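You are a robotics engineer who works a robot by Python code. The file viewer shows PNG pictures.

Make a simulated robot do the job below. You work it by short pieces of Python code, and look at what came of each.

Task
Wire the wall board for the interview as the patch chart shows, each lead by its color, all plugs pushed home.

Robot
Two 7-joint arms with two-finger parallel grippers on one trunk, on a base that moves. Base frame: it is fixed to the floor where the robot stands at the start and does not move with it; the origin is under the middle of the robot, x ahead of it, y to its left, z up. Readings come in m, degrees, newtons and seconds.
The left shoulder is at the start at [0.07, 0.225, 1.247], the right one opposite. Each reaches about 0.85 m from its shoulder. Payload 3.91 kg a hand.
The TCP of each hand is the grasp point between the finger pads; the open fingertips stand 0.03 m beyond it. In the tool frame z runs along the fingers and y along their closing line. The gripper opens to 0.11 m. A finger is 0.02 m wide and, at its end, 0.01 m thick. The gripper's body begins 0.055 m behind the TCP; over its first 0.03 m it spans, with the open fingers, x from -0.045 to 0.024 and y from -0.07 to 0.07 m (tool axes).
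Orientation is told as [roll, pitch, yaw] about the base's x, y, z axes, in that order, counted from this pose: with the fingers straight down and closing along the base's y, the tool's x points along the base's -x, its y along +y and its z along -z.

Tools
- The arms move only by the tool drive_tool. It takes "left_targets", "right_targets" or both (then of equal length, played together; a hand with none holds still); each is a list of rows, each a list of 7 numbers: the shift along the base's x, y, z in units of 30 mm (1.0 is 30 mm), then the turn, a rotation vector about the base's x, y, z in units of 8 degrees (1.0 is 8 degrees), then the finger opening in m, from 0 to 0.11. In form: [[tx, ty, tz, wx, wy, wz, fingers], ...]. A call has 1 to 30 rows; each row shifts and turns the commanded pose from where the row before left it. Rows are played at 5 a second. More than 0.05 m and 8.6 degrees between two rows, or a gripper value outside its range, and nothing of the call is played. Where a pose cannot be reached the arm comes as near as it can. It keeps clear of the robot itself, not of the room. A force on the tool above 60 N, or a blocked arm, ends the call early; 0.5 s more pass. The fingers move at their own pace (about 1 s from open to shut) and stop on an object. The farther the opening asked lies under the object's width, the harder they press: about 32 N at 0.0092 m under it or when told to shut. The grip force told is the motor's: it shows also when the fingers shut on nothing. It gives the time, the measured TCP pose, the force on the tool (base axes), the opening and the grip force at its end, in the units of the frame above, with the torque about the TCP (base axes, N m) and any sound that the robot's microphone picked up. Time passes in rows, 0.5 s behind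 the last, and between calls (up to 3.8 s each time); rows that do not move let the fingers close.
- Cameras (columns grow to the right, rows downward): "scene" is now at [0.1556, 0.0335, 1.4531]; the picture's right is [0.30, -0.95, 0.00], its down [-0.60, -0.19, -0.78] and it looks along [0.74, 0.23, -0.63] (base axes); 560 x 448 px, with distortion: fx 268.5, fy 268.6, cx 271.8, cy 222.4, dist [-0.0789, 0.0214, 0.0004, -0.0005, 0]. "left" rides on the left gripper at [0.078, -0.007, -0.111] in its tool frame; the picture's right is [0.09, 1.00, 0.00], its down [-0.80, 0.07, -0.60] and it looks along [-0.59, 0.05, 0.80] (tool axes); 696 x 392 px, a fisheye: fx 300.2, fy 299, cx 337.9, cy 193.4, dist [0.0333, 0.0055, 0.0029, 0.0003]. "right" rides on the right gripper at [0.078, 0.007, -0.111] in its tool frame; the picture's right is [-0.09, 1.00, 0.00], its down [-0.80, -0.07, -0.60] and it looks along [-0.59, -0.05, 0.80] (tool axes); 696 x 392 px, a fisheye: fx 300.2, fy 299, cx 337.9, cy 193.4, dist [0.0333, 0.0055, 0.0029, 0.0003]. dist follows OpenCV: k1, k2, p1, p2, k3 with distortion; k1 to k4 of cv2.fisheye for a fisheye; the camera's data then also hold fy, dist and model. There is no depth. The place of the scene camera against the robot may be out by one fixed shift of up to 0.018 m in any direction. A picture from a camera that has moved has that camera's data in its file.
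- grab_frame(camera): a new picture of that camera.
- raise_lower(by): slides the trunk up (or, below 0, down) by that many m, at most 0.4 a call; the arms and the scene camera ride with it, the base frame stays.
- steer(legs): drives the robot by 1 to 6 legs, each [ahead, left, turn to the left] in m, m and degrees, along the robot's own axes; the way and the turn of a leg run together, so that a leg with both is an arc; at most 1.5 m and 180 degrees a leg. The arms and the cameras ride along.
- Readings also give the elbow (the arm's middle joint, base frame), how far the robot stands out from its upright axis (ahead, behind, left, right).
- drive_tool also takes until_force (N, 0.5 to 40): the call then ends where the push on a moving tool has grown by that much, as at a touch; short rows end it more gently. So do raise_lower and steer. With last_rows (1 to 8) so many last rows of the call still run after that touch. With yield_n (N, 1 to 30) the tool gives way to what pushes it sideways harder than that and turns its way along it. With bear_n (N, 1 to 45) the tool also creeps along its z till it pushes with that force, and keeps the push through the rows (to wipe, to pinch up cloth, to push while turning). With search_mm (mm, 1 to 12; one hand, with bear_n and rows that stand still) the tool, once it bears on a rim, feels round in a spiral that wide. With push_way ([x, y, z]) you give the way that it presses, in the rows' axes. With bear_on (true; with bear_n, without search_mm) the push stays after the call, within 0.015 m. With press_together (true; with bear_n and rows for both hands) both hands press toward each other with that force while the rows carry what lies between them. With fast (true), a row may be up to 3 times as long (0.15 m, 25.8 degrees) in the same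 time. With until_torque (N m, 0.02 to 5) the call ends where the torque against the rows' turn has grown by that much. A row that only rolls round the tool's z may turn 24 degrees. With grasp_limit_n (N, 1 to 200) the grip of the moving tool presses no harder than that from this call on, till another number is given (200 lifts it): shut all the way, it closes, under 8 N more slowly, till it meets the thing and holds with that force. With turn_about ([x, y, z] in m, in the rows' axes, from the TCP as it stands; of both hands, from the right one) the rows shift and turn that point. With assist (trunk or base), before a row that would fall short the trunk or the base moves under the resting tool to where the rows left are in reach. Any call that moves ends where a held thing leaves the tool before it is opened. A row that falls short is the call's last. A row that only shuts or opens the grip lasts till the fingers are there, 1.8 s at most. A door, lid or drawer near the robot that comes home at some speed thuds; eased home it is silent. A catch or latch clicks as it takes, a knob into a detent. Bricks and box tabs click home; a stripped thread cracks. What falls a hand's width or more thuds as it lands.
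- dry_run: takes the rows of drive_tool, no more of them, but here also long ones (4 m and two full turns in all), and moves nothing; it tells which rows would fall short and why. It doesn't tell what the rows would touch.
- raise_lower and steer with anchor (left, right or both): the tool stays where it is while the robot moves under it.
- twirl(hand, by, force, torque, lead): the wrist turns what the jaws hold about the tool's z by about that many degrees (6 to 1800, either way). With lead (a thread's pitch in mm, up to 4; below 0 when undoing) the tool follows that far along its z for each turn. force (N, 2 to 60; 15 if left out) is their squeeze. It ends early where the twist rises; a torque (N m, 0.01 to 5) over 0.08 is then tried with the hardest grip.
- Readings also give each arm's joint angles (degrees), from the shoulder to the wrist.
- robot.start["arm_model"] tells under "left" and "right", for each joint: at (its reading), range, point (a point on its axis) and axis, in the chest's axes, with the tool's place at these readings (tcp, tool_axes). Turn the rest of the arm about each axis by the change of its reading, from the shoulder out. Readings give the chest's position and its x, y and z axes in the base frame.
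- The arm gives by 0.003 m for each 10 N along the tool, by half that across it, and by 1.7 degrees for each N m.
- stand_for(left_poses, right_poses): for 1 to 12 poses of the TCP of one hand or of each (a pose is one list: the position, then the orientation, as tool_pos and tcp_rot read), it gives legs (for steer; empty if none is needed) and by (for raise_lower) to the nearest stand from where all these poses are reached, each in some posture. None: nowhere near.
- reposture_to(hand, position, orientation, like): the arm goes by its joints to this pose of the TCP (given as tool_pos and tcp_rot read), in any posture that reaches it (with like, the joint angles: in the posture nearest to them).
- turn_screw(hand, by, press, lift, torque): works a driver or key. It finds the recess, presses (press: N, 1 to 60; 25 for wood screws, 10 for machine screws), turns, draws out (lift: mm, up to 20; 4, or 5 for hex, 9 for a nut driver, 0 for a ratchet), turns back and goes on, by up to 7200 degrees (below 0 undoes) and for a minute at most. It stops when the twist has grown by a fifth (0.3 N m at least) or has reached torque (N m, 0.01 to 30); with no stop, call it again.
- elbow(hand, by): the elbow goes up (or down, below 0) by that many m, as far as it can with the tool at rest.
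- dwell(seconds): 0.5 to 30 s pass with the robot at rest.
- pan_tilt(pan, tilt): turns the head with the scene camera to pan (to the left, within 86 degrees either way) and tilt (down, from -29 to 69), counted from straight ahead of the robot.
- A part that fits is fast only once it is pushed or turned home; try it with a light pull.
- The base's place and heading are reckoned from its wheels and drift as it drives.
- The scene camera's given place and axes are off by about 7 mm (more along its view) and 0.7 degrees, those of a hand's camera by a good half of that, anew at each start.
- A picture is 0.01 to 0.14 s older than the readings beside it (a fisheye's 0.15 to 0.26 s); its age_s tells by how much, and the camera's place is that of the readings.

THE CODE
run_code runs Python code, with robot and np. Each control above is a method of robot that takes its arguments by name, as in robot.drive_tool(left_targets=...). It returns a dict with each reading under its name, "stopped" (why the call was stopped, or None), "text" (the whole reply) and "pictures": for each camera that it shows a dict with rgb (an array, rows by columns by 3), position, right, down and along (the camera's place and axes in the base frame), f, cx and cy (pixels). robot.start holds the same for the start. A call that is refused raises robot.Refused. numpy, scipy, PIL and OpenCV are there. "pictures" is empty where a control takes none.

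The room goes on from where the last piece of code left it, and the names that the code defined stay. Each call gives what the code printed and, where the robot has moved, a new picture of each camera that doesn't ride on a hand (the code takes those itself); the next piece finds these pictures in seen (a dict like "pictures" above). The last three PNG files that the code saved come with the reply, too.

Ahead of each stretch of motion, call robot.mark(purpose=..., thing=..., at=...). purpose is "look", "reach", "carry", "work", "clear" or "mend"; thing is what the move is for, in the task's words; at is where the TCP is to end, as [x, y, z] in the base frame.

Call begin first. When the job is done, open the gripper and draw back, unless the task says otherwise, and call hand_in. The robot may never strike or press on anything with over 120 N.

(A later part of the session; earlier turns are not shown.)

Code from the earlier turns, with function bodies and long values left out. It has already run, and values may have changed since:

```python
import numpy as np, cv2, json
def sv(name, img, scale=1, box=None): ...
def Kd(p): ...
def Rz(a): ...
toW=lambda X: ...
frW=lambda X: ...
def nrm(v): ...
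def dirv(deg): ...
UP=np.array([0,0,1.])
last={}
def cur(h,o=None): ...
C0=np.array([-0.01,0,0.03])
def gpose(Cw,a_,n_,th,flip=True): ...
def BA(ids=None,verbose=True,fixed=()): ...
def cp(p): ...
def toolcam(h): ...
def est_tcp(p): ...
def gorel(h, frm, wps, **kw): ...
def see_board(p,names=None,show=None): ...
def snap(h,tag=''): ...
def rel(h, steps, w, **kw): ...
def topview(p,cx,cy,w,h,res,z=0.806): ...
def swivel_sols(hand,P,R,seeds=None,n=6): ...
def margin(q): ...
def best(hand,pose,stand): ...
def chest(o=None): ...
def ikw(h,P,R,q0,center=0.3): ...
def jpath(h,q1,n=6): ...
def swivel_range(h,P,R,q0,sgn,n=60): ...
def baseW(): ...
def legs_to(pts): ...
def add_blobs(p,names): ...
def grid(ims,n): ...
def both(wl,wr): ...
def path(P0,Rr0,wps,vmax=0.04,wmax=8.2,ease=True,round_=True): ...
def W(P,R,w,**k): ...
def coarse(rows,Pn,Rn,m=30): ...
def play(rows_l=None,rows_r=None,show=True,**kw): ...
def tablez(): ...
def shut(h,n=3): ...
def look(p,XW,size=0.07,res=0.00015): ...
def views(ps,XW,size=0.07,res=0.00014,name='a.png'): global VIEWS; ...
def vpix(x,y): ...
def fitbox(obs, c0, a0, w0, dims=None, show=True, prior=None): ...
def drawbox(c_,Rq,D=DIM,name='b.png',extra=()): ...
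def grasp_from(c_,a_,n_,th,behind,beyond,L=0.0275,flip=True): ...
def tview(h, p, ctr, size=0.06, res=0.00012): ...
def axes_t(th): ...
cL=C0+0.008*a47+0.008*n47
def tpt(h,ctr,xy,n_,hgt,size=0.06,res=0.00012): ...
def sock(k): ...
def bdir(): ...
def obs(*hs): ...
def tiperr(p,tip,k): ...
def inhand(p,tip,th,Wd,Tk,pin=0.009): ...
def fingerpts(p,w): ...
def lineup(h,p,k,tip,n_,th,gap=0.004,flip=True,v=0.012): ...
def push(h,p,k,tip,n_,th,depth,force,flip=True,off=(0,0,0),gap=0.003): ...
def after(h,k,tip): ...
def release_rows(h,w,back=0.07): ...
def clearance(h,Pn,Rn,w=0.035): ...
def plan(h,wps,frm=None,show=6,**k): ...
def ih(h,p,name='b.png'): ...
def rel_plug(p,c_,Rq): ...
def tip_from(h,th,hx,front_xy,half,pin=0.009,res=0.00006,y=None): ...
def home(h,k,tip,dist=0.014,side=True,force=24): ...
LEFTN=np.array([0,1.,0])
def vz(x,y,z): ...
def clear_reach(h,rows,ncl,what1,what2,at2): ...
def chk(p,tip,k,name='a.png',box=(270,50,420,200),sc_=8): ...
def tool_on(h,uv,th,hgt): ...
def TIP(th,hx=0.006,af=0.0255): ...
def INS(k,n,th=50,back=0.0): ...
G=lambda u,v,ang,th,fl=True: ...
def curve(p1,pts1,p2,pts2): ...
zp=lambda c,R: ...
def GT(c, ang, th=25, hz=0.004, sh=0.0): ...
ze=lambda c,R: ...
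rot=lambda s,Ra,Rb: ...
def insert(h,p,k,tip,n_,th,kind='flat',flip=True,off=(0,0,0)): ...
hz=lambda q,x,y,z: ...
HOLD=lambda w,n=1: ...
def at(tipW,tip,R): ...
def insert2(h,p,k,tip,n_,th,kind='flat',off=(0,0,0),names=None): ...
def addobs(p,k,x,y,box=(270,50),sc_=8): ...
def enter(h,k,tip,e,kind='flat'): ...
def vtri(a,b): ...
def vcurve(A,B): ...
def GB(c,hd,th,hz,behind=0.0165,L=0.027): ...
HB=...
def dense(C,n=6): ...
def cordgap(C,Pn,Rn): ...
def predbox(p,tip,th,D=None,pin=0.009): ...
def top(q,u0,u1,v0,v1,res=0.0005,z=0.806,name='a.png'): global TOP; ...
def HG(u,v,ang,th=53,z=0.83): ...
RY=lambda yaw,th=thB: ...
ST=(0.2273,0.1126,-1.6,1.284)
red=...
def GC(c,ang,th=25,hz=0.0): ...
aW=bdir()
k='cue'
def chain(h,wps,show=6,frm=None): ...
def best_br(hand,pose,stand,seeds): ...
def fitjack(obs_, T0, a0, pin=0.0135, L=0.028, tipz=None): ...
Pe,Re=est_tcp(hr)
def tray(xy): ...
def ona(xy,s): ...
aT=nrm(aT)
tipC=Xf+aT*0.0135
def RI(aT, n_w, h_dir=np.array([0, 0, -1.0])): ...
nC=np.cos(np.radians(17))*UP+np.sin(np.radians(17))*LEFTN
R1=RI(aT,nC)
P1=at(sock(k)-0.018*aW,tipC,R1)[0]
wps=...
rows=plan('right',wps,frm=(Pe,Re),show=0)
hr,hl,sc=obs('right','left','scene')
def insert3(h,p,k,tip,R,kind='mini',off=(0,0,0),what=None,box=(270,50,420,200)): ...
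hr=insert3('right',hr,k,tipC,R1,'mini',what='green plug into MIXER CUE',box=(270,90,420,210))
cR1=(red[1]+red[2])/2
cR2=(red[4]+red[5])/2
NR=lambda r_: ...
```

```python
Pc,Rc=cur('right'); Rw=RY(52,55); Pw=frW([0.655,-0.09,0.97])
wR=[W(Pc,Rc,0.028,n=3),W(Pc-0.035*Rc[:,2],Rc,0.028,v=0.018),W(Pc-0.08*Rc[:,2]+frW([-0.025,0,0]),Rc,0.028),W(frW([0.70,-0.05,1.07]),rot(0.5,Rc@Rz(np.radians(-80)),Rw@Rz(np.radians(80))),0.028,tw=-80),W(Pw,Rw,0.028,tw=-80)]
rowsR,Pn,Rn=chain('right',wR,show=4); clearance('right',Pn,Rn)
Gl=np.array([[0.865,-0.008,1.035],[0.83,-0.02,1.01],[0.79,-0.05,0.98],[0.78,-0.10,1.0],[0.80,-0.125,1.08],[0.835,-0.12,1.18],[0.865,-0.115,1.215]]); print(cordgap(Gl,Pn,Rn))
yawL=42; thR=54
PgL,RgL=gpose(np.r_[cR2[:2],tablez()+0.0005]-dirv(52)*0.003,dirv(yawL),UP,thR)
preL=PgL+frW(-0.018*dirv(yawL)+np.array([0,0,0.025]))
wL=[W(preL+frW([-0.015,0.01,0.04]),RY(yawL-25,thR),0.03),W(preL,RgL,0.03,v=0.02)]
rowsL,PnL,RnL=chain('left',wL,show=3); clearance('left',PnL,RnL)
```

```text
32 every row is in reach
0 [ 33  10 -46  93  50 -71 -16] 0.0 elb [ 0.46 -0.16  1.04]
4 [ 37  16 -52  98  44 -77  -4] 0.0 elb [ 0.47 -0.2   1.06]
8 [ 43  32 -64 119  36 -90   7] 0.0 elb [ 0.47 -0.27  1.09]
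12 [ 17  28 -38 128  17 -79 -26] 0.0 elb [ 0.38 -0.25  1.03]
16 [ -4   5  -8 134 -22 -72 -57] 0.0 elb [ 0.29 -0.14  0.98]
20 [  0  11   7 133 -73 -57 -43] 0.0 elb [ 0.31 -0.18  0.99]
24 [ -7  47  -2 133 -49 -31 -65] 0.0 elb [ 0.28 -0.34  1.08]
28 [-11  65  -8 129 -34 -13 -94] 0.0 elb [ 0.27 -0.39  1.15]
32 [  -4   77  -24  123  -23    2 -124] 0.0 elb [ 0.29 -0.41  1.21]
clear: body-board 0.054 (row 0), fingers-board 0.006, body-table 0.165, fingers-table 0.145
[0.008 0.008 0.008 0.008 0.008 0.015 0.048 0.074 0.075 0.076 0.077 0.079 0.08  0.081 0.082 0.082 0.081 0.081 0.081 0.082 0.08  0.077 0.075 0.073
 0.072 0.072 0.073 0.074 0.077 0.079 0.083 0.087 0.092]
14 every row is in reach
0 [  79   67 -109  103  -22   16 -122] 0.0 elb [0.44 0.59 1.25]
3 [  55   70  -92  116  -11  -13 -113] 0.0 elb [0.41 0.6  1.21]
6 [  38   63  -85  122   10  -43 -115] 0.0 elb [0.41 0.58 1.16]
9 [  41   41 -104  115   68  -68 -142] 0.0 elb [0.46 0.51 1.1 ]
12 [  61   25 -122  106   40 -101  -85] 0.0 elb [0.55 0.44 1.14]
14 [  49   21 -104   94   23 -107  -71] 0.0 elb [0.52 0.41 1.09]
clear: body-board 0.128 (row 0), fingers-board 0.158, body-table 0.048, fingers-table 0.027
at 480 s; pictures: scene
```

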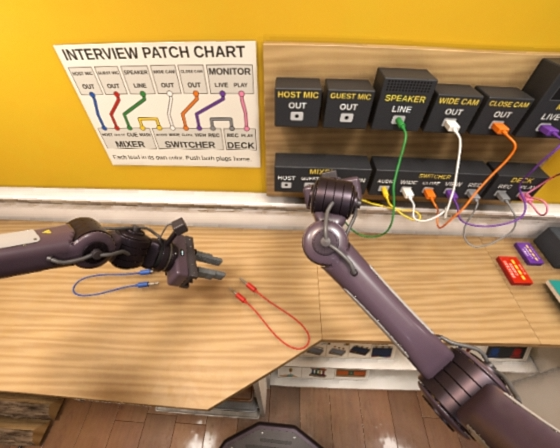

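```python
robot.mark(purpose='clear',thing='green plug in MIXER CUE',at=list(map(float,Pn[8])))
o=play(rows_r=rowsR[:8])
hr=snap('right'); sv('a.png',hr['rgb'],2)
rl=HOLD(0.03,len(rowsR)-8-len(rowsL))+rowsL; print(robot.dry_run(left_targets=rl,right_targets=rowsR[8:])['text'])
```

```text
t=483.8 stopped=None
 right W=[0.7692 0.0042 1.0968] rpy=[-34.5, -46.4, 48.1] F=[-0.4 -0.4  0.3] M=[-0.   -0.02 -0.03] w=0.0278 g=0.1 q=[43, 33, -65, 120, 33, -90, 11]
 right joints allow a turn about the tool's z of: [190.0, -260.0]
every row is in reach
at 484 s; pictures: scene, a.png
```

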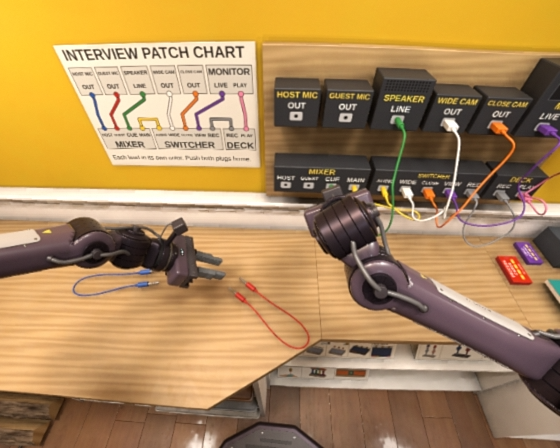

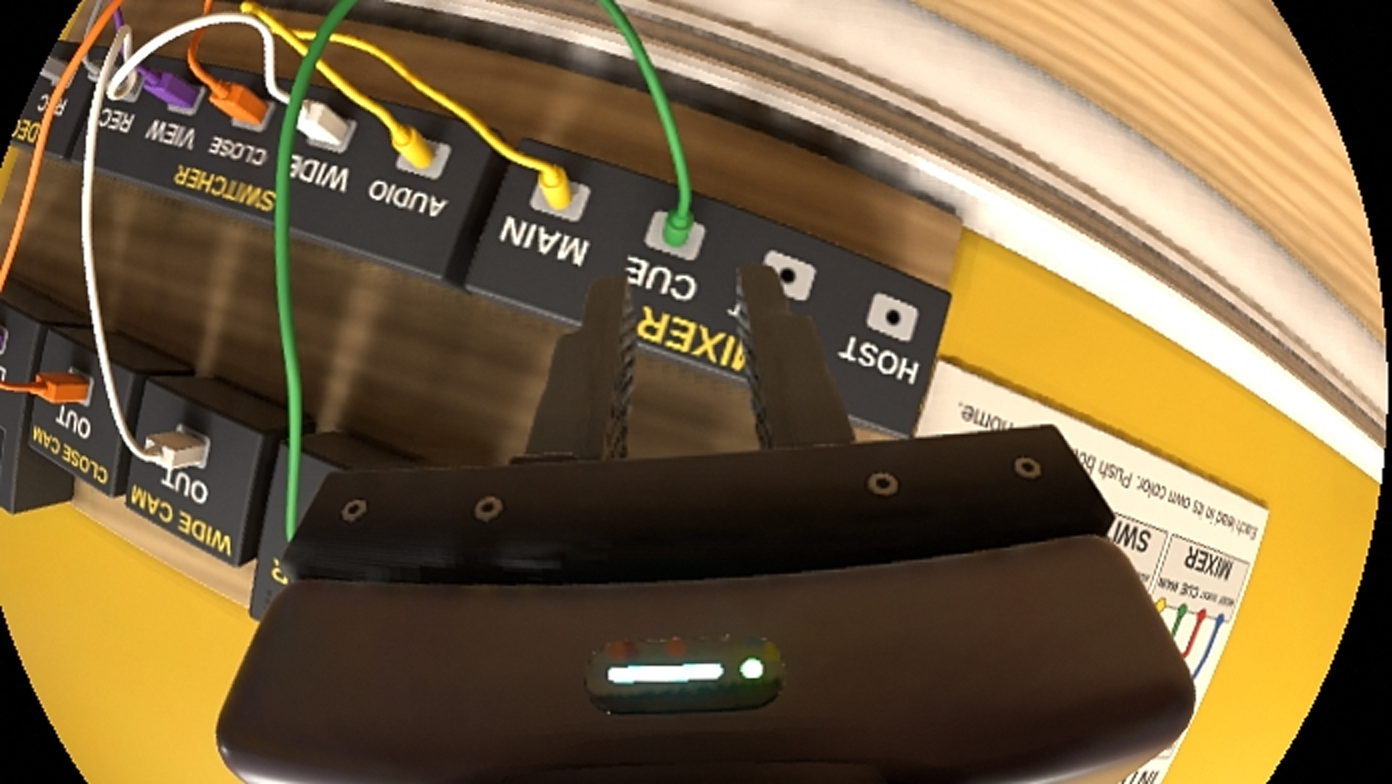

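```python
robot.mark(purpose='reach',thing='red plugs, one for each hand',at=list(map(float,PgL)))
o=play(rows_l=rl+HOLD(0.03),rows_r=rowsR[8:])
hl,hr,sc=obs('left','right','scene')
views([cp(hl),cp(sc),cp(hr)],cR2,size=0.12,res=0.0002,name='a.png')
```

```text
t=490.6 stopped=None
 left W=[0.6754 0.1819 0.8537] rpy=[-0.7, 54.0, -125.2] F=[-0.1  0.2 -0.6] M=[0.01 0.04 0.  ] w=0.0302 g=0.0 q=[55, 16, -117, 91, 51, -111, -89]
 right W=[ 0.6513 -0.0902  0.9698] rpy=[-0.4, 55.4, -115.1] F=[0.  0.6 0.6] M=[-0.04 -0.03  0.  ] w=0.0278 g=0.1 q=[-16, 45, 6, 122, -56, -7, -138]
 left joints allow a turn about the tool's z of: [160.0, -30.0] | right joints allow a turn about the tool's z of: [320.0, -40.0]
[[], [], ['host', 'guest', 'hostmic', 'guestmic']]
at 491 s; pictures: scene, a.png
```

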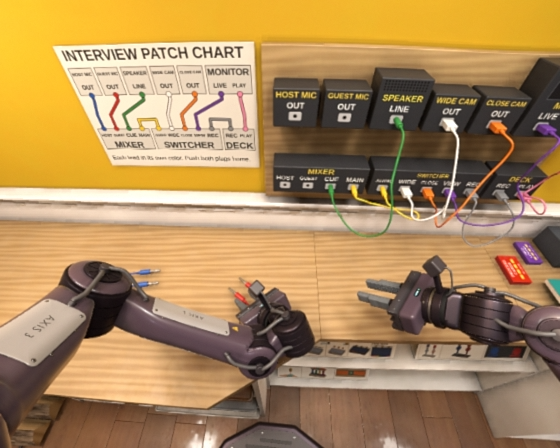

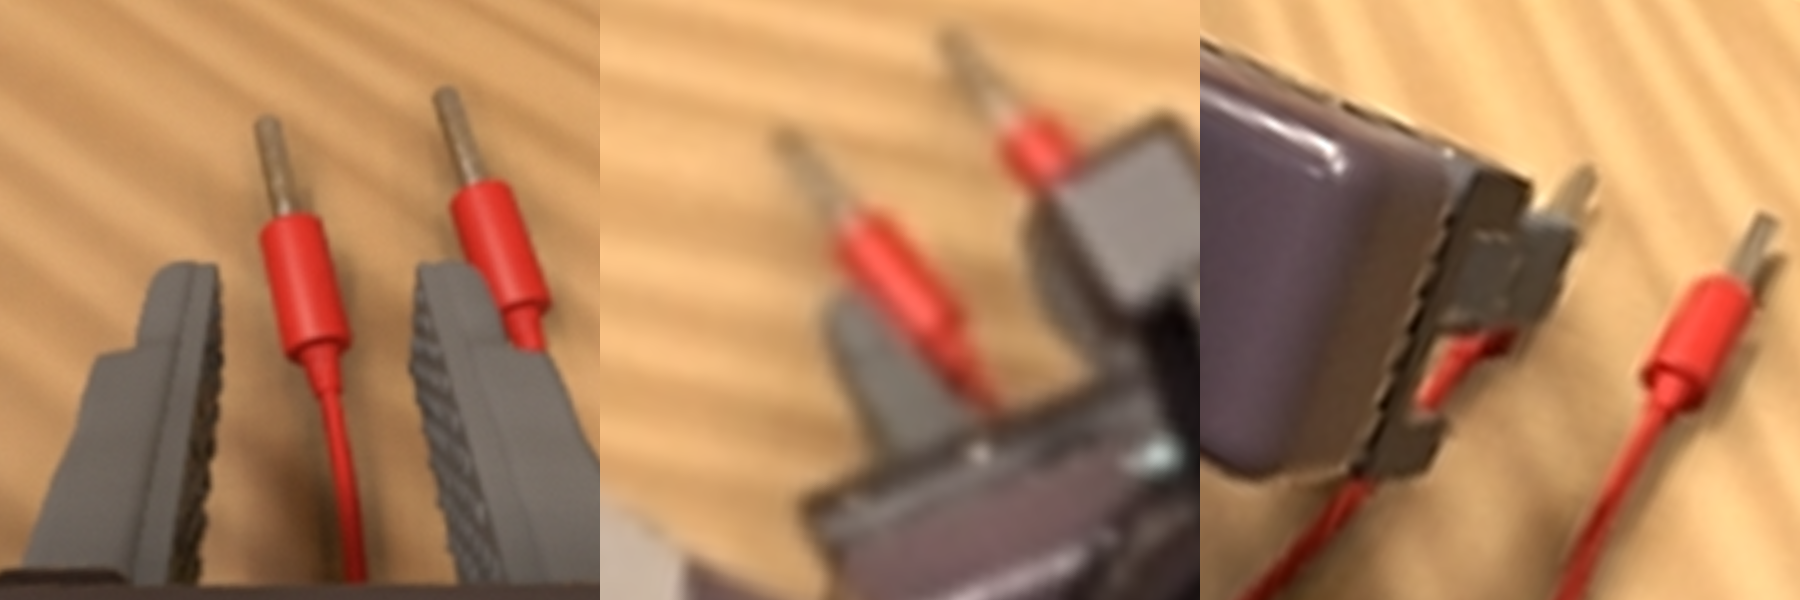

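```python
T,F_,Rr=vtri((444,89),(1767,217)),vtri((481,193),(1726,300)),vtri((525,306),(1670,387)); print(T,F_,Rr,np.linalg.norm(T[0]-F_[0]),np.linalg.norm(Rr[0]-F_[0]))
zR=0.8066
t1,f1,r1=vz(266,119,zR),vz(291,226,zR),vz(319,351,zR); print(t1,f1,r1,np.linalg.norm(t1-f1),np.linalg.norm(r1-f1),'dia',np.linalg.norm(vz(274,292,zR)-vz(337,279,zR)))
ax=nrm(t1-r1); print(np.degrees(np.arctan2(ax[1],ax[0])))
cR2=f1-ax*0.014
PgL,RgL=gpose(np.r_[cR2[:2],tablez()+0.0000]-ax*0.003,dirv(40),UP,thR); Pe,Re=est_tcp(hl)
wL=[W(PgL+frW(-0.004*ax+np.array([0,0,0.01])),RgL,0.028,v=0.012),W(PgL,RgL,0.028,v=0.005)]
rowsL=plan('left',wL,frm=(Pe,Re),show=5)
```

```text
(array([0.7648, 0.2217, 0.8101]), np.float64(0.1)) (array([0.749 , 0.1994, 0.8087]), np.float64(0.1)) (array([0.7314, 0.1766, 0.8098]), np.float64(1.6)) 0.027354330290775136 0.02885900746617953
[0.7346 0.2476 0.8066] [0.7175 0.2248 0.8066] [0.6998 0.2016 0.8066] 0.028492172473656176 0.029145249745075204 dia 0.013080077644911616
52.86516500225319
5 rows; every row is in reach
clear: body-board 0.218 (row 5), fingers-board 0.221, body-table 0.023, fingers-table 0.001
0 [  51   19 -110   92   36 -108  -80] 0.0 elb [0.53 0.4  1.1 ]
5 [ 45  24 -99  90   7 -99 -60] 0.0 elb [0.5  0.42 1.08]
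at 491 s; pictures: scene
```

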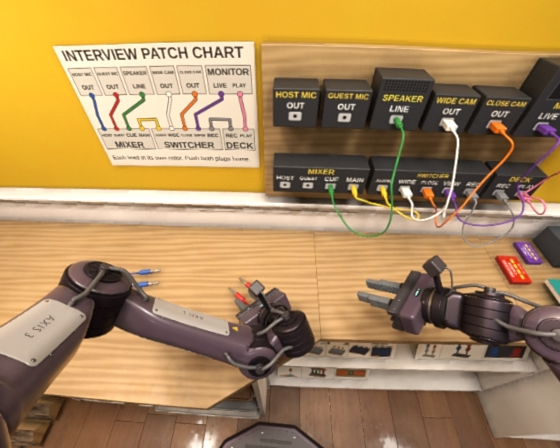

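```python
o=play(rows_l=rowsL+HOLD(0.028))
hl=snap('left'); Pe,Re=est_tcp(hl); dz=toW(Pe+Re@C0)[2]-tablez(); print('C0 z',dz)
dz=0 if last['left_contact_force'][2]>1.5 else float(np.clip(-dz-0.001,-0.0015,0))
o=play(rows_l=[[0,0,dz/0.03,0,0,0,0.0]]+HOLD(0.0,4))
hl,hr,sc=obs('left','right','scene')
views([cp(hl),cp(sc),cp(hr)],cR2+ax*0.01,size=0.09,res=0.00015,name='a.png'); sv('b.png',tview('left',hl,cL+[0.01,0,0.008],0.08,0.00008)[0]); Pe,Re=est_tcp(hl); print('C0 z',toW(Pe+Re@C0)[2]-tablez())
```

```text
t=491.9 stopped=None
 left W=[0.693  0.2008 0.8265] rpy=[0.0, 53.8, -126.3] F=[-0.2 -0.3  0.5] M=[ 0.01 -0.03  0.04] w=0.0283 g=0.0 q=[51, 18, -114, 86, 51, -102, -92]
 left joints allow a turn about the tool's z of: [170.0, -40.0]
C0 z 0.00045862552327669004
t=493.0 stopped=None
 left W=[0.6932 0.2005 0.8267] rpy=[0.1, 53.9, -126.4] F=[0.1 0.8 3.1] M=[ 0.   -0.03  0.  ] w=0.0125 g=32.1 q=[50, 18, -114, 86, 51, -102, -92]
 left joints allow a turn about the tool's z of: [170.0, -40.0]
[[], [], ['host', 'guest', 'hostmic', 'guestmic']]
C0 z -0.0005003953055016108
at 493 s; pictures: scene, a.png, b.png
```

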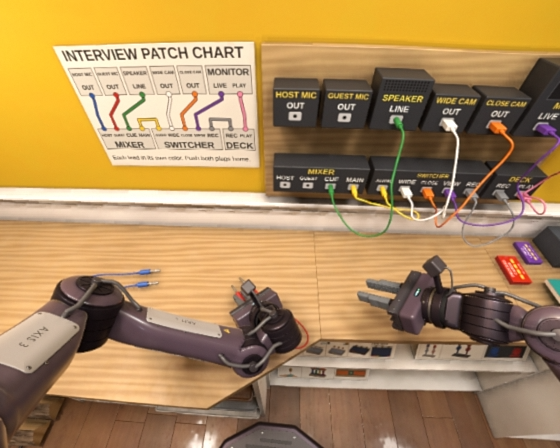

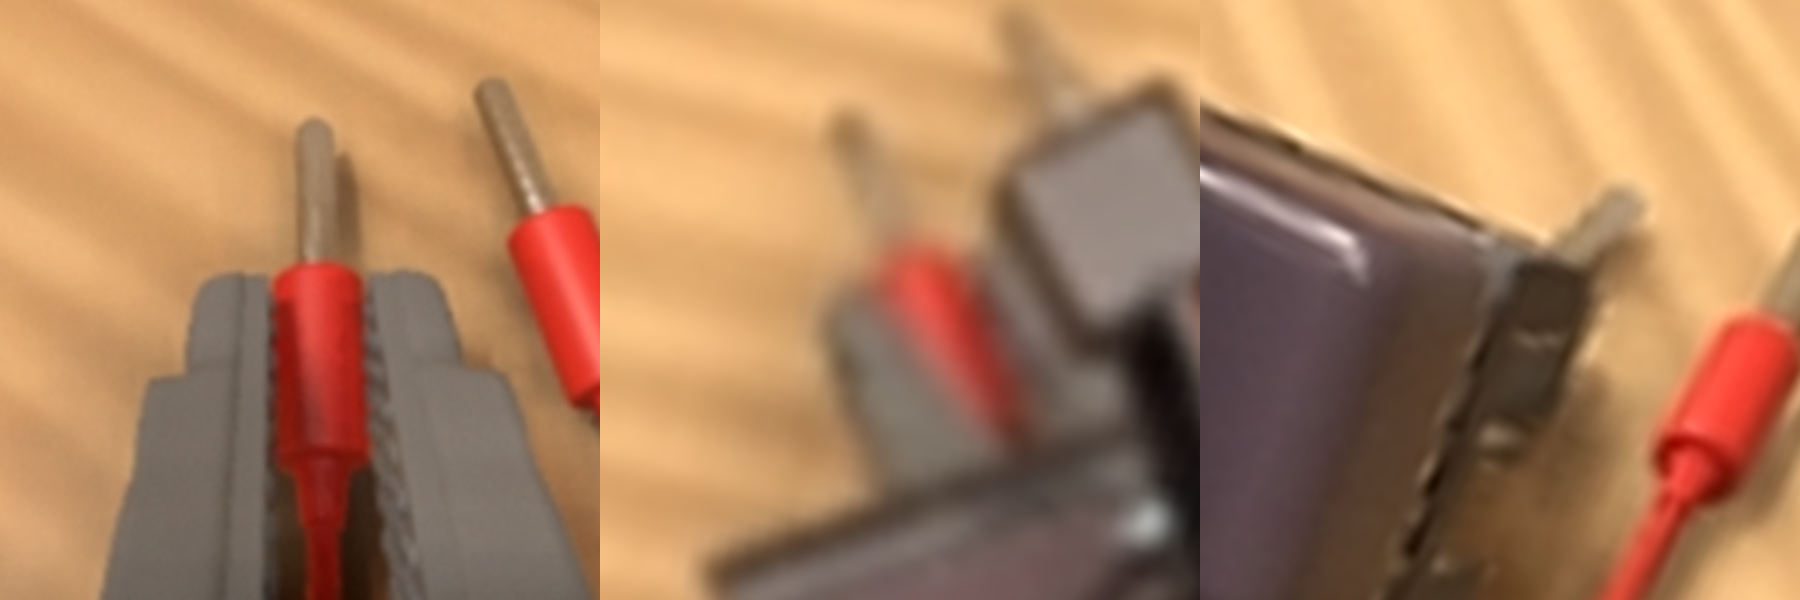

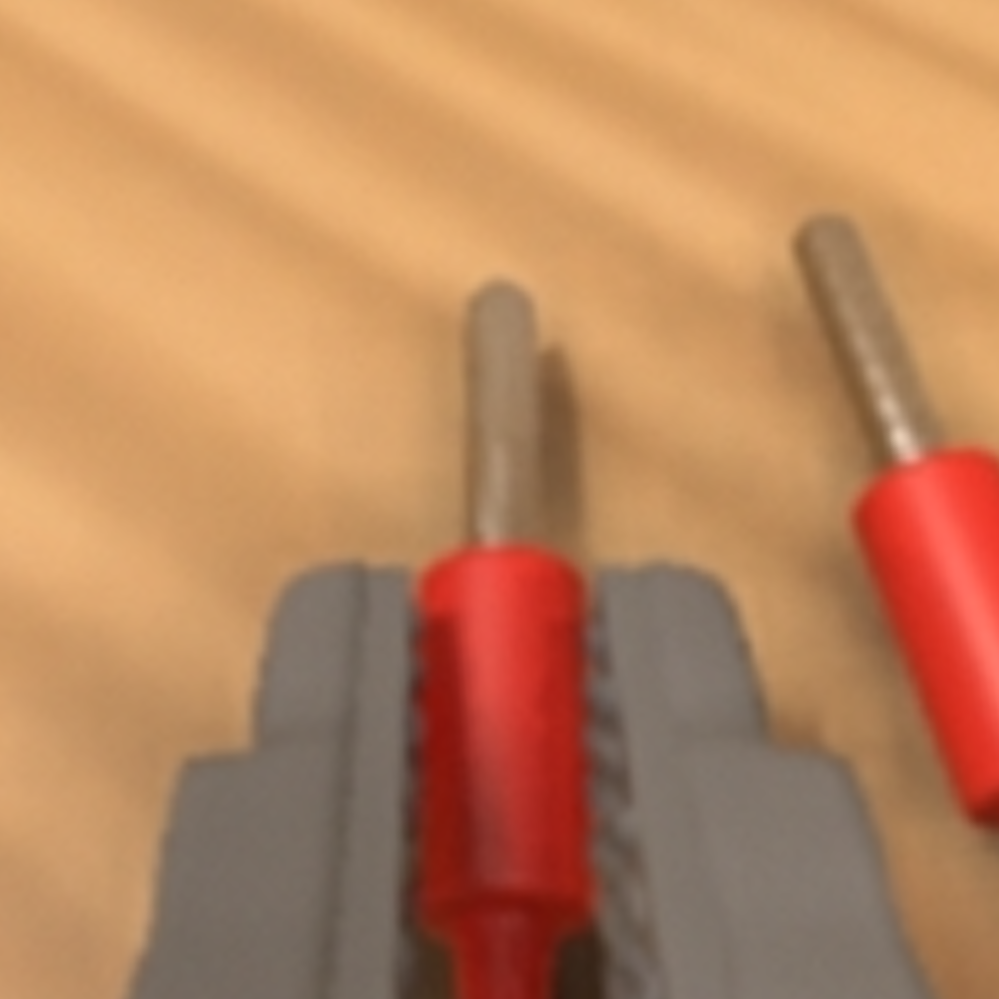

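```python
a_,n_=axes_t(53.9); cB_=cL+[0.01,0,0.008]
X,e=vtri((315,120),(1630,194)); x=Re.T@(frW(X)-Pe)-C0; print(X,e,x@a_,x@n_,x[1])
for xy in ((500,283),(501,572),(506,922)):
    X=tpt('left',cB_,xy,n_,0.0066,0.08,0.00008); print((X-C0)@a_,X[1])
thL=53.9; tipRL=tpt('left',cB_,(500,283),n_,0.0066,0.08,0.00008); print(tipRL)
# aside pose for the left hand, pre-grasp for the right
Ra=RY(-5,thL); Pa=frW([0.675,0.335,0.875])
wL=[W(Pe+frW([-0.003,0.008,0.02]),Re,0,v=0.02),W(Pa,Ra,0,v=0.03)]
rowsL,PnL,RnL=chain('left',wL,show=2,frm=(Pe,Re)); clearance('left',PnL,RnL)
print('rear',toW(Pa+Ra@(C0+a_*-0.025+n_*0.0066)))
PgR,RgR=GB(cR1,50,55,0.0003,behind=0.0175,L=0.029)
def handpts(P,R): 
    g=np.array([[x,y,z] for lo,hi in HB for x in np.linspace(lo[0],hi[0],3) for y in np.linspace(lo[1],hi[1],3) for z in np.linspace(lo[2],hi[2],4)]); return P+g@R.T
from scipy.spatial.distance import cdist
hgap=lambda A,B: cdist(handpts(*A),handpts(*B)).min().round(3)
print(hgap((Pa,Ra),(PgR,RgR)))
```

```text
[0.7409 0.2395 0.809 ] 0.6 0.04356665472504031 0.008212371524745913 0.0005646803226383281
0.045441094762690544 0.0005575445385097126
0.015834664248217615 0.0002390813304431914
-0.013779112956379324 0.00020002249276448655
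[0.0221 0.0006 0.0628]
7 every row is in reach
0 [  49   21 -109   87   39 -100  -83] 0.0 elb [0.51 0.41 1.09]
2 [  52   31 -109  100   23  -97  -73] 0.0 elb [0.51 0.46 1.12]
4 [  69   42 -127  112   13  -82  -62] 0.0 elb [0.52 0.51 1.19]
6 [  79   51 -147  116   42  -61  -89] 0.0001 elb [0.5  0.54 1.23]
7 [  70   65 -135  118   38  -45 -103] 0.0 elb [0.43 0.59 1.22]
clear: body-board 0.217 (row 1), fingers-board 0.221, body-table 0.023, fingers-table 0.001
rear [0.6684 0.3356 0.8558]
0.087
at 493 s; pictures: scene
```

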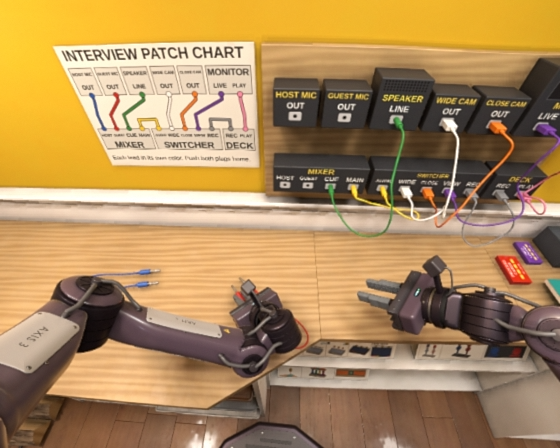

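```python
preR=PgR+frW(-0.035*dirv(50)+np.array([0,0,0.045]))
rowsR,PnR,RnR=path(*cur('right'),[W(preR,RgR,0.028,v=0.03)])
rr=HOLD(0.028,4)+rowsR; rl=rowsL+HOLD(0.0,len(rr)-len(rowsL))
print(robot.dry_run(left_targets=rl,right_targets=rr)['text'],[hgap((PnL[min(i,len(PnL)-1)],RnL[min(i,len(PnL)-1)]),(PnR[max(i-4,0)],RnR[max(i-4,0)])) for i in range(len(rr)+1)])
robot.mark(purpose='reach',thing='other red plug, while the left hand holds the first aside',at=list(map(float,PgR)))
o=play(rows_l=rl,rows_r=rr+HOLD(0.028))
hl,hr,sc=obs('left','right','scene')
views([cp(hl),cp(sc),cp(hr)],cR1,size=0.12,res=0.0002,name='a.png')
```

```text
every row is in reach [np.float64(0.129), np.float64(0.131), np.float64(0.168), np.float64(0.203), np.float64(0.23), np.float64(0.234), np.float64(0.238), np.float64(0.239), np.float64(0.214), np.float64(0.191), np.float64(0.168), np.float64(0.148), np.float64(0.131), np.float64(0.104)]
t=497.0 stopped=None
 left W=[0.6752 0.3353 0.8754] rpy=[1.0, 54.2, -170.8] F=[-0.4 -0.4  0.1] M=[0.   0.   0.01] w=0.0125 g=32.0 q=[61, 68, -125, 119, 38, -44, -107]
 right W=[0.7034 0.1448 0.8729] rpy=[0.0, 54.8, -116.5] F=[-0.2  0.6 -0.9] M=[-0.03  0.01 -0.02] w=0.0278 g=0.0 q=[8, 21, -40, 99, -24, -30, -156]
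 left joints allow a turn about the tool's z of: [70.0, -290.0] | right joints allow a turn about the tool's z of: [100.0, -90.0]
[[], [], ['host', 'guest', 'hostmic', 'guestmic']]
at 497 s; pictures: scene, a.png
```

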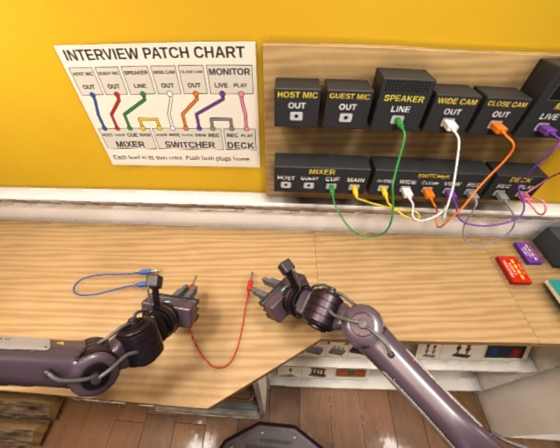

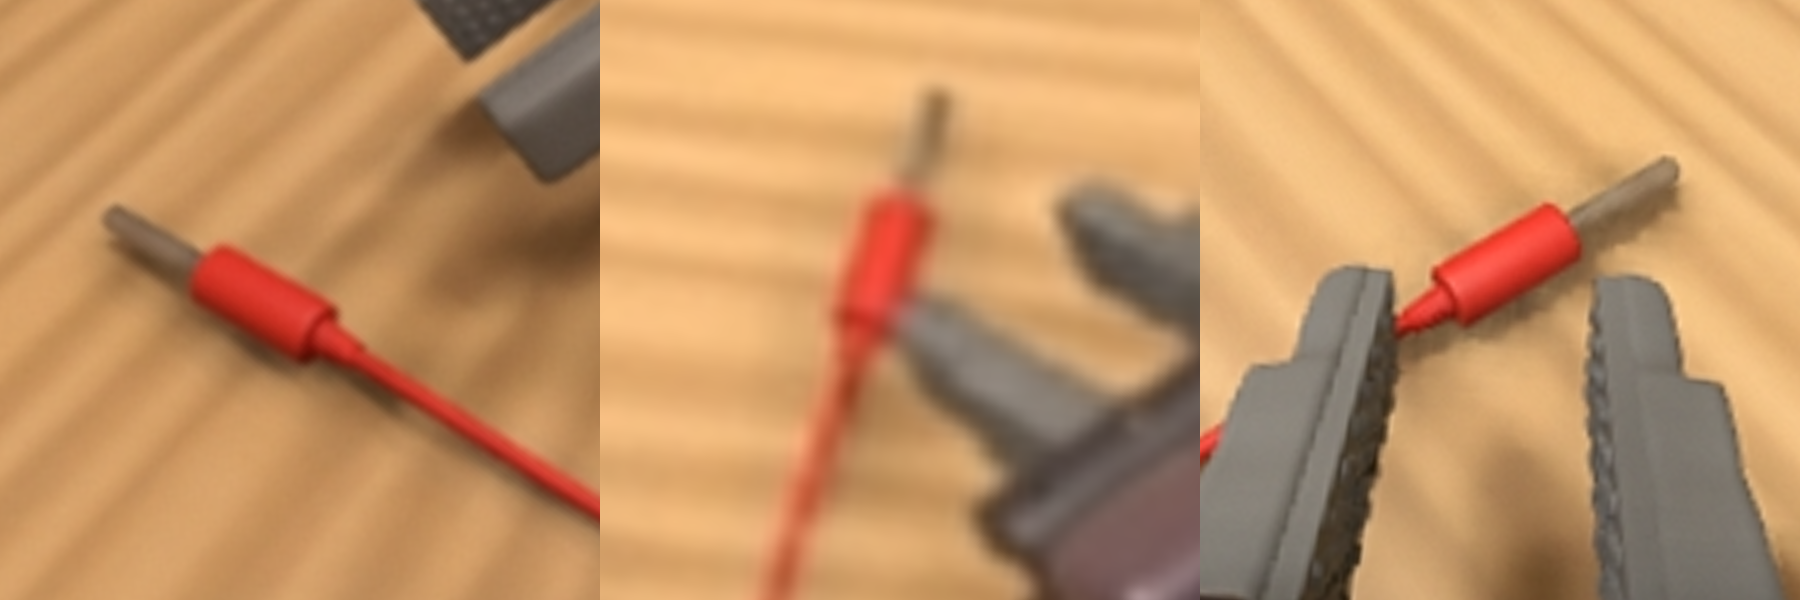

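```python
T,F_,Rr=vtri((108,211),(1675,165)),vtri((213,271),(1562,228)),vtri((318,335),(1450,297)); print(T,F_,Rr)
ax=nrm(T[0]-Rr[0]); hd=np.degrees(np.arctan2(ax[1],ax[0])); print(hd,ax); cR1=F_[0]-ax*0.0145
for yaw in (0,8,15):
    P,R=gpose(np.r_[cR1[:2],tablez()+0.0003]-ax*0.003,dirv(yaw),UP,55); print(yaw,best('right',(P,R),ST),hgap(cur('left'),(P,R)))
    chain('right',[W(P+[0,0,0.03],R,0.03),W(P,R,0.03)],show=20)
print(toW(last['left_elbow']),toW(last['right_elbow']))
Pl,Rl=est_tcp(hl); views([cp(hl),cp(sc),cp(hr)],toW(Pl+Rl@tipRL-0.02*Rl@a_),size=0.09,res=0.00015,name='a.png')
```

```text
(array([0.7871, 0.1892, 0.8083]), np.float64(0.4)) (array([0.7577, 0.1914, 0.8086]), np.float64(0.8)) (array([0.7305, 0.1931, 0.8073]), np.float64(0.6))
-3.917467120881045 [ 0.9975 -0.0683  0.019 ]
0 (27, [51, 5, -110, 77, 18, -72, -88]) 0.029
7 every row is in reach
0 [  16   26  -50   99  -21  -28 -147] 0.0 elb [ 0.37 -0.24  1.02]
7 [  43    3 -104   73   36  -68 -112] 0.0 elb [ 0.49 -0.12  1.06]
8 (32, [49, 9, -108, 80, 24, -63, -100]) 0.028
6 every row is in reach
0 [  16   26  -50   99  -21  -28 -147] 0.0 elb [ 0.37 -0.24  1.02]
6 [  40    8  -99   78   34  -59 -119] 0.0 elb [ 0.48 -0.15  1.05]
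15 (36, [47, 13, -105, 82, 24, -56, -108]) 0.035
6 every row is in reach
0 [  16   26  -50   99  -21  -28 -147] 0.0 elb [ 0.37 -0.24  1.02]
6 [  39   12  -97   81   29  -53 -121] 0.0 elb [ 0.47 -0.17  1.05]
[0.4188 0.5956 1.2107] [ 0.3386 -0.2139  1.003 ]
at 497 s; pictures: scene, a.png
```

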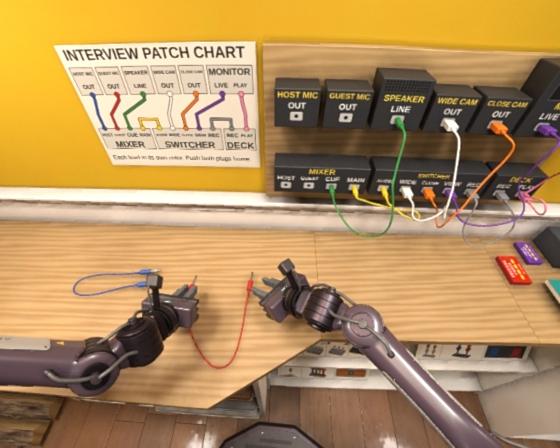

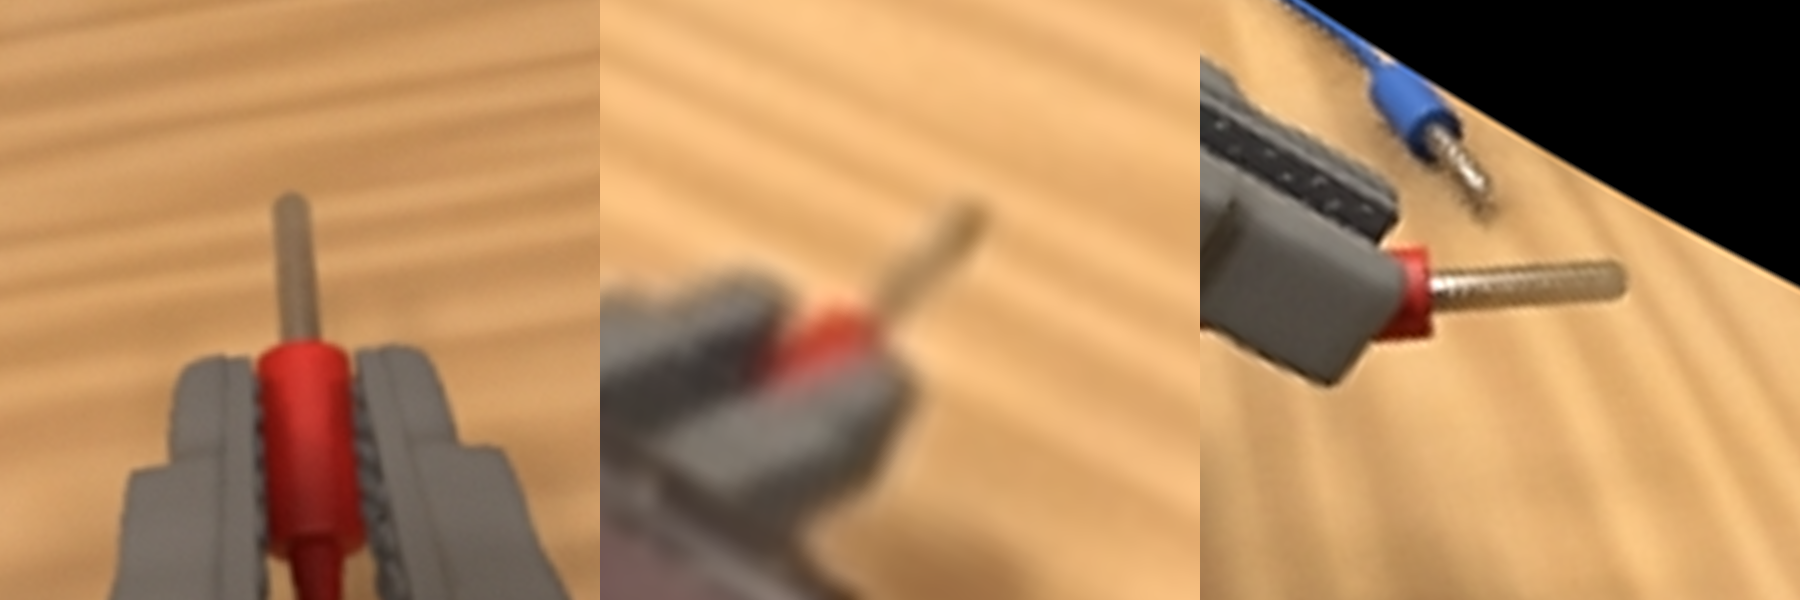

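```python
for pr in (((290,194),(1626,279)),((303,356),(1428,292))):
    X,e=vtri(*pr); x=Rl.T@(frW(X)-Pl)-C0; print(X,e,x@a_,x@n_,x[1])
PgR,RgR=gpose(np.r_[cR1[:2],tablez()+0.0003]-ax*0.003,dirv(6),UP,55)
preR=PgR+frW(-0.018*dirv(6)+np.array([0,0,0.025]))
Pl0,Rl0=cur('left'); Pa=Pl0+frW([0.0,0.022,0.008])
rowsL=path(Pl0,Rl0,[W(Pa,Rl0,0,n=2)])[0]
rowsR,PnR,RnR=path(*cur('right'),[W(preR,RgR,0.03,v=0.02)]); print([hgap((Pa,Rl0),(P,R)) for P,R in zip(PnR,RnR)])
o=play(rows_l=rowsL,rows_r=rowsR+HOLD(0.03))
hl,hr,sc=obs('left','right','scene')
views([cp(hl),cp(sc),cp(hr)],cR1,size=0.12,res=0.0002,name='a.png')
```

```text
[0.7373 0.3292 0.8577] 0.5 0.04437822945412942 0.008468800376530602 0.00024358491837524258
[0.7077 0.3317 0.8575] 0.1 0.014709618986644257 0.008493457881017456 0.00034592670426604374
[np.float64(0.126), np.float64(0.109), np.float64(0.094), np.float64(0.08), np.float64(0.068), np.float64(0.056), np.float64(0.041)]
t=499.0 stopped=None
 left W=[0.6735 0.3581 0.8831] rpy=[1.1, 54.1, -170.9] F=[-0.   0.3 -0.1] M=[-0.01 -0.01 -0.03] w=0.0125 g=31.7 q=[60, 73, -122, 120, 34, -40, -107]
 right W=[0.7041 0.1869 0.8507] rpy=[-0.1, 54.8, -160.4] F=[-0.9  0.   0.3] M=[ 0.01 -0.05 -0.02] w=0.0297 g=0.1 q=[22, 5, -81, 82, 53, -51, -155]
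 left joints allow a turn about the tool's z of: [70.0, -280.0] | right joints allow a turn about the tool's z of: [80.0, -180.0]
[[], [], ['host', 'guest', 'hostmic', 'guestmic']]
at 499 s; pictures: scene, a.png
```

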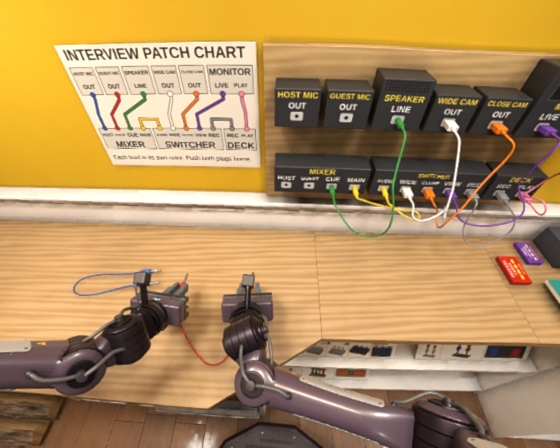

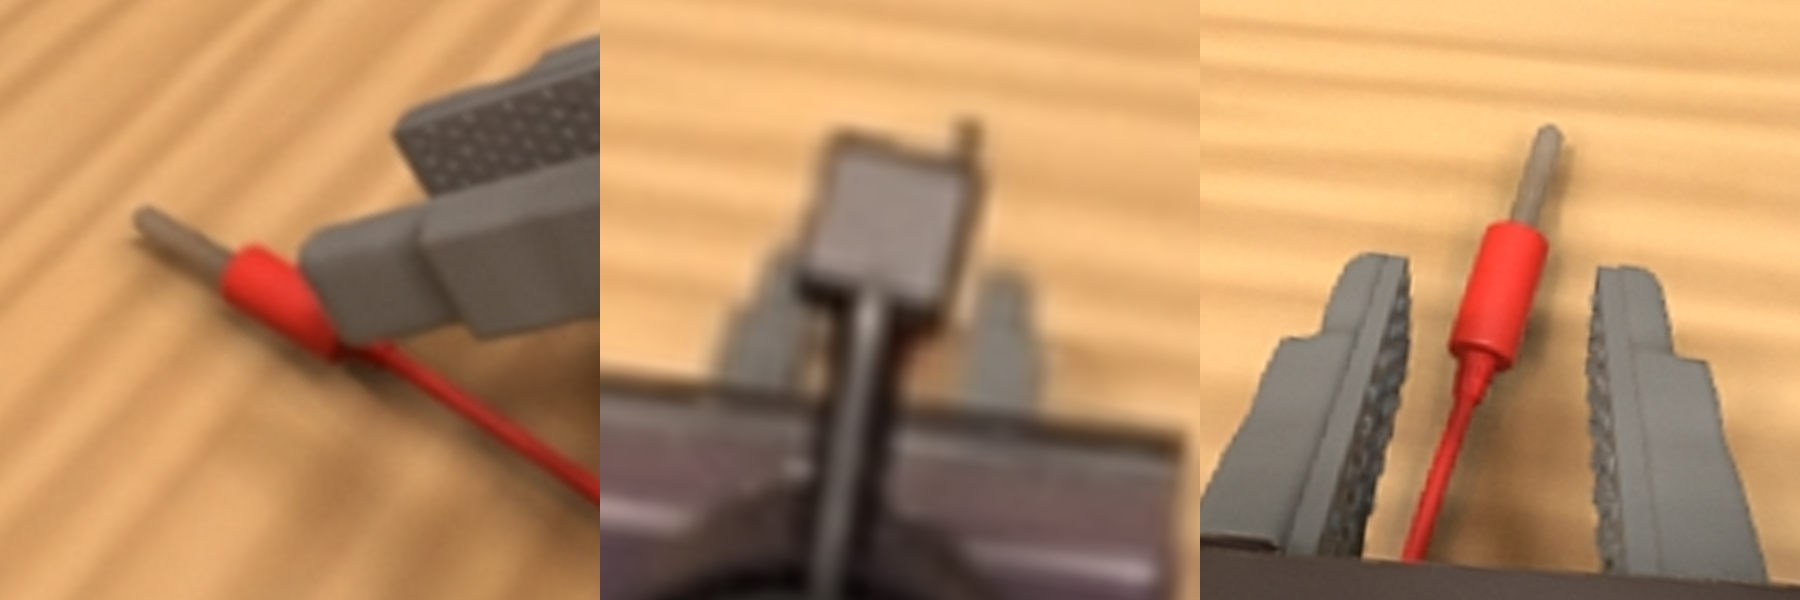

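```python
t1,f1,r1=vz(1551,125,zR),vz(1517,236,zR),vz(1480,358,zR); print(t1,f1,r1)
ax=nrm(t1-r1); hd=np.degrees(np.arctan2(ax[1],ax[0])); print(hd); cR1=f1-ax*0.0145
PgR,RgR=gpose(np.r_[cR1[:2],tablez()+0.0004]-ax*0.0035,dirv(3),UP,55); Pe,Re=est_tcp(hr)
print(hgap(cur('left'),(PgR,RgR)))
o=play(rows_r=path(Pe,Re,[W(PgR+frW(-0.004*ax+np.array([0,0,0.01])),RgR,0.027,v=0.012),W(PgR,RgR,0.027,v=0.005)])[0]+HOLD(0.027))
hr=snap('right'); Pe,Re=est_tcp(hr); dz=toW(Pe+Re@C0)[2]-tablez(); print('C0 z',dz)
dz=0 if last['right_contact_force'][2]>1.5 else float(np.clip(-dz-0.0002,-0.0015,0))
o=play(rows_r=[[0,0,dz/0.03,0,0,0,0.0]]+HOLD(0.0,4))
hl,hr,sc=obs('left','right','scene')
views([cp(hl),cp(sc),cp(hr)],cR1+ax*0.01,size=0.09,res=0.00015,name='a.png'); sv('b.png',tview('right',hr,cB_,0.08,0.00008)[0]); Pe,Re=est_tcp(hr); print('C0 z',toW(Pe+Re@C0)[2]-tablez())
```

```text
[0.7891 0.1885 0.8066] [0.7594 0.1914 0.8066] [0.7307 0.1941 0.8066]
-5.472945689778398
0.046
t=500.2 stopped=None
 right W=[0.7235 0.1915 0.8259] rpy=[0.2, 55.1, -163.2] F=[-0.7  0.1 -0.5] M=[-0.05 -0.02  0.03] w=0.0269 g=0.0 q=[22, 0, -80, 73, 51, -48, -151]
 right joints allow a turn about the tool's z of: [50.0, -170.0]
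C0 z -0.0003402310212708981
t=501.8 stopped=None
 right W=[0.7216 0.1919 0.8258] rpy=[0.3, 55.1, -163.6] F=[ 0.6  0.4 -0.3] M=[-0.01 -0.01  0.01] w=0.0126 g=32.0 q=[22, 0, -80, 72, 52, -48, -151]
 right joints allow a turn about the tool's z of: [50.0, -170.0]
[[], [], ['host', 'guest', 'hostmic', 'guestmic']]
C0 z -0.0006556549125832367
at 502 s; pictures: scene, a.png, b.png
```

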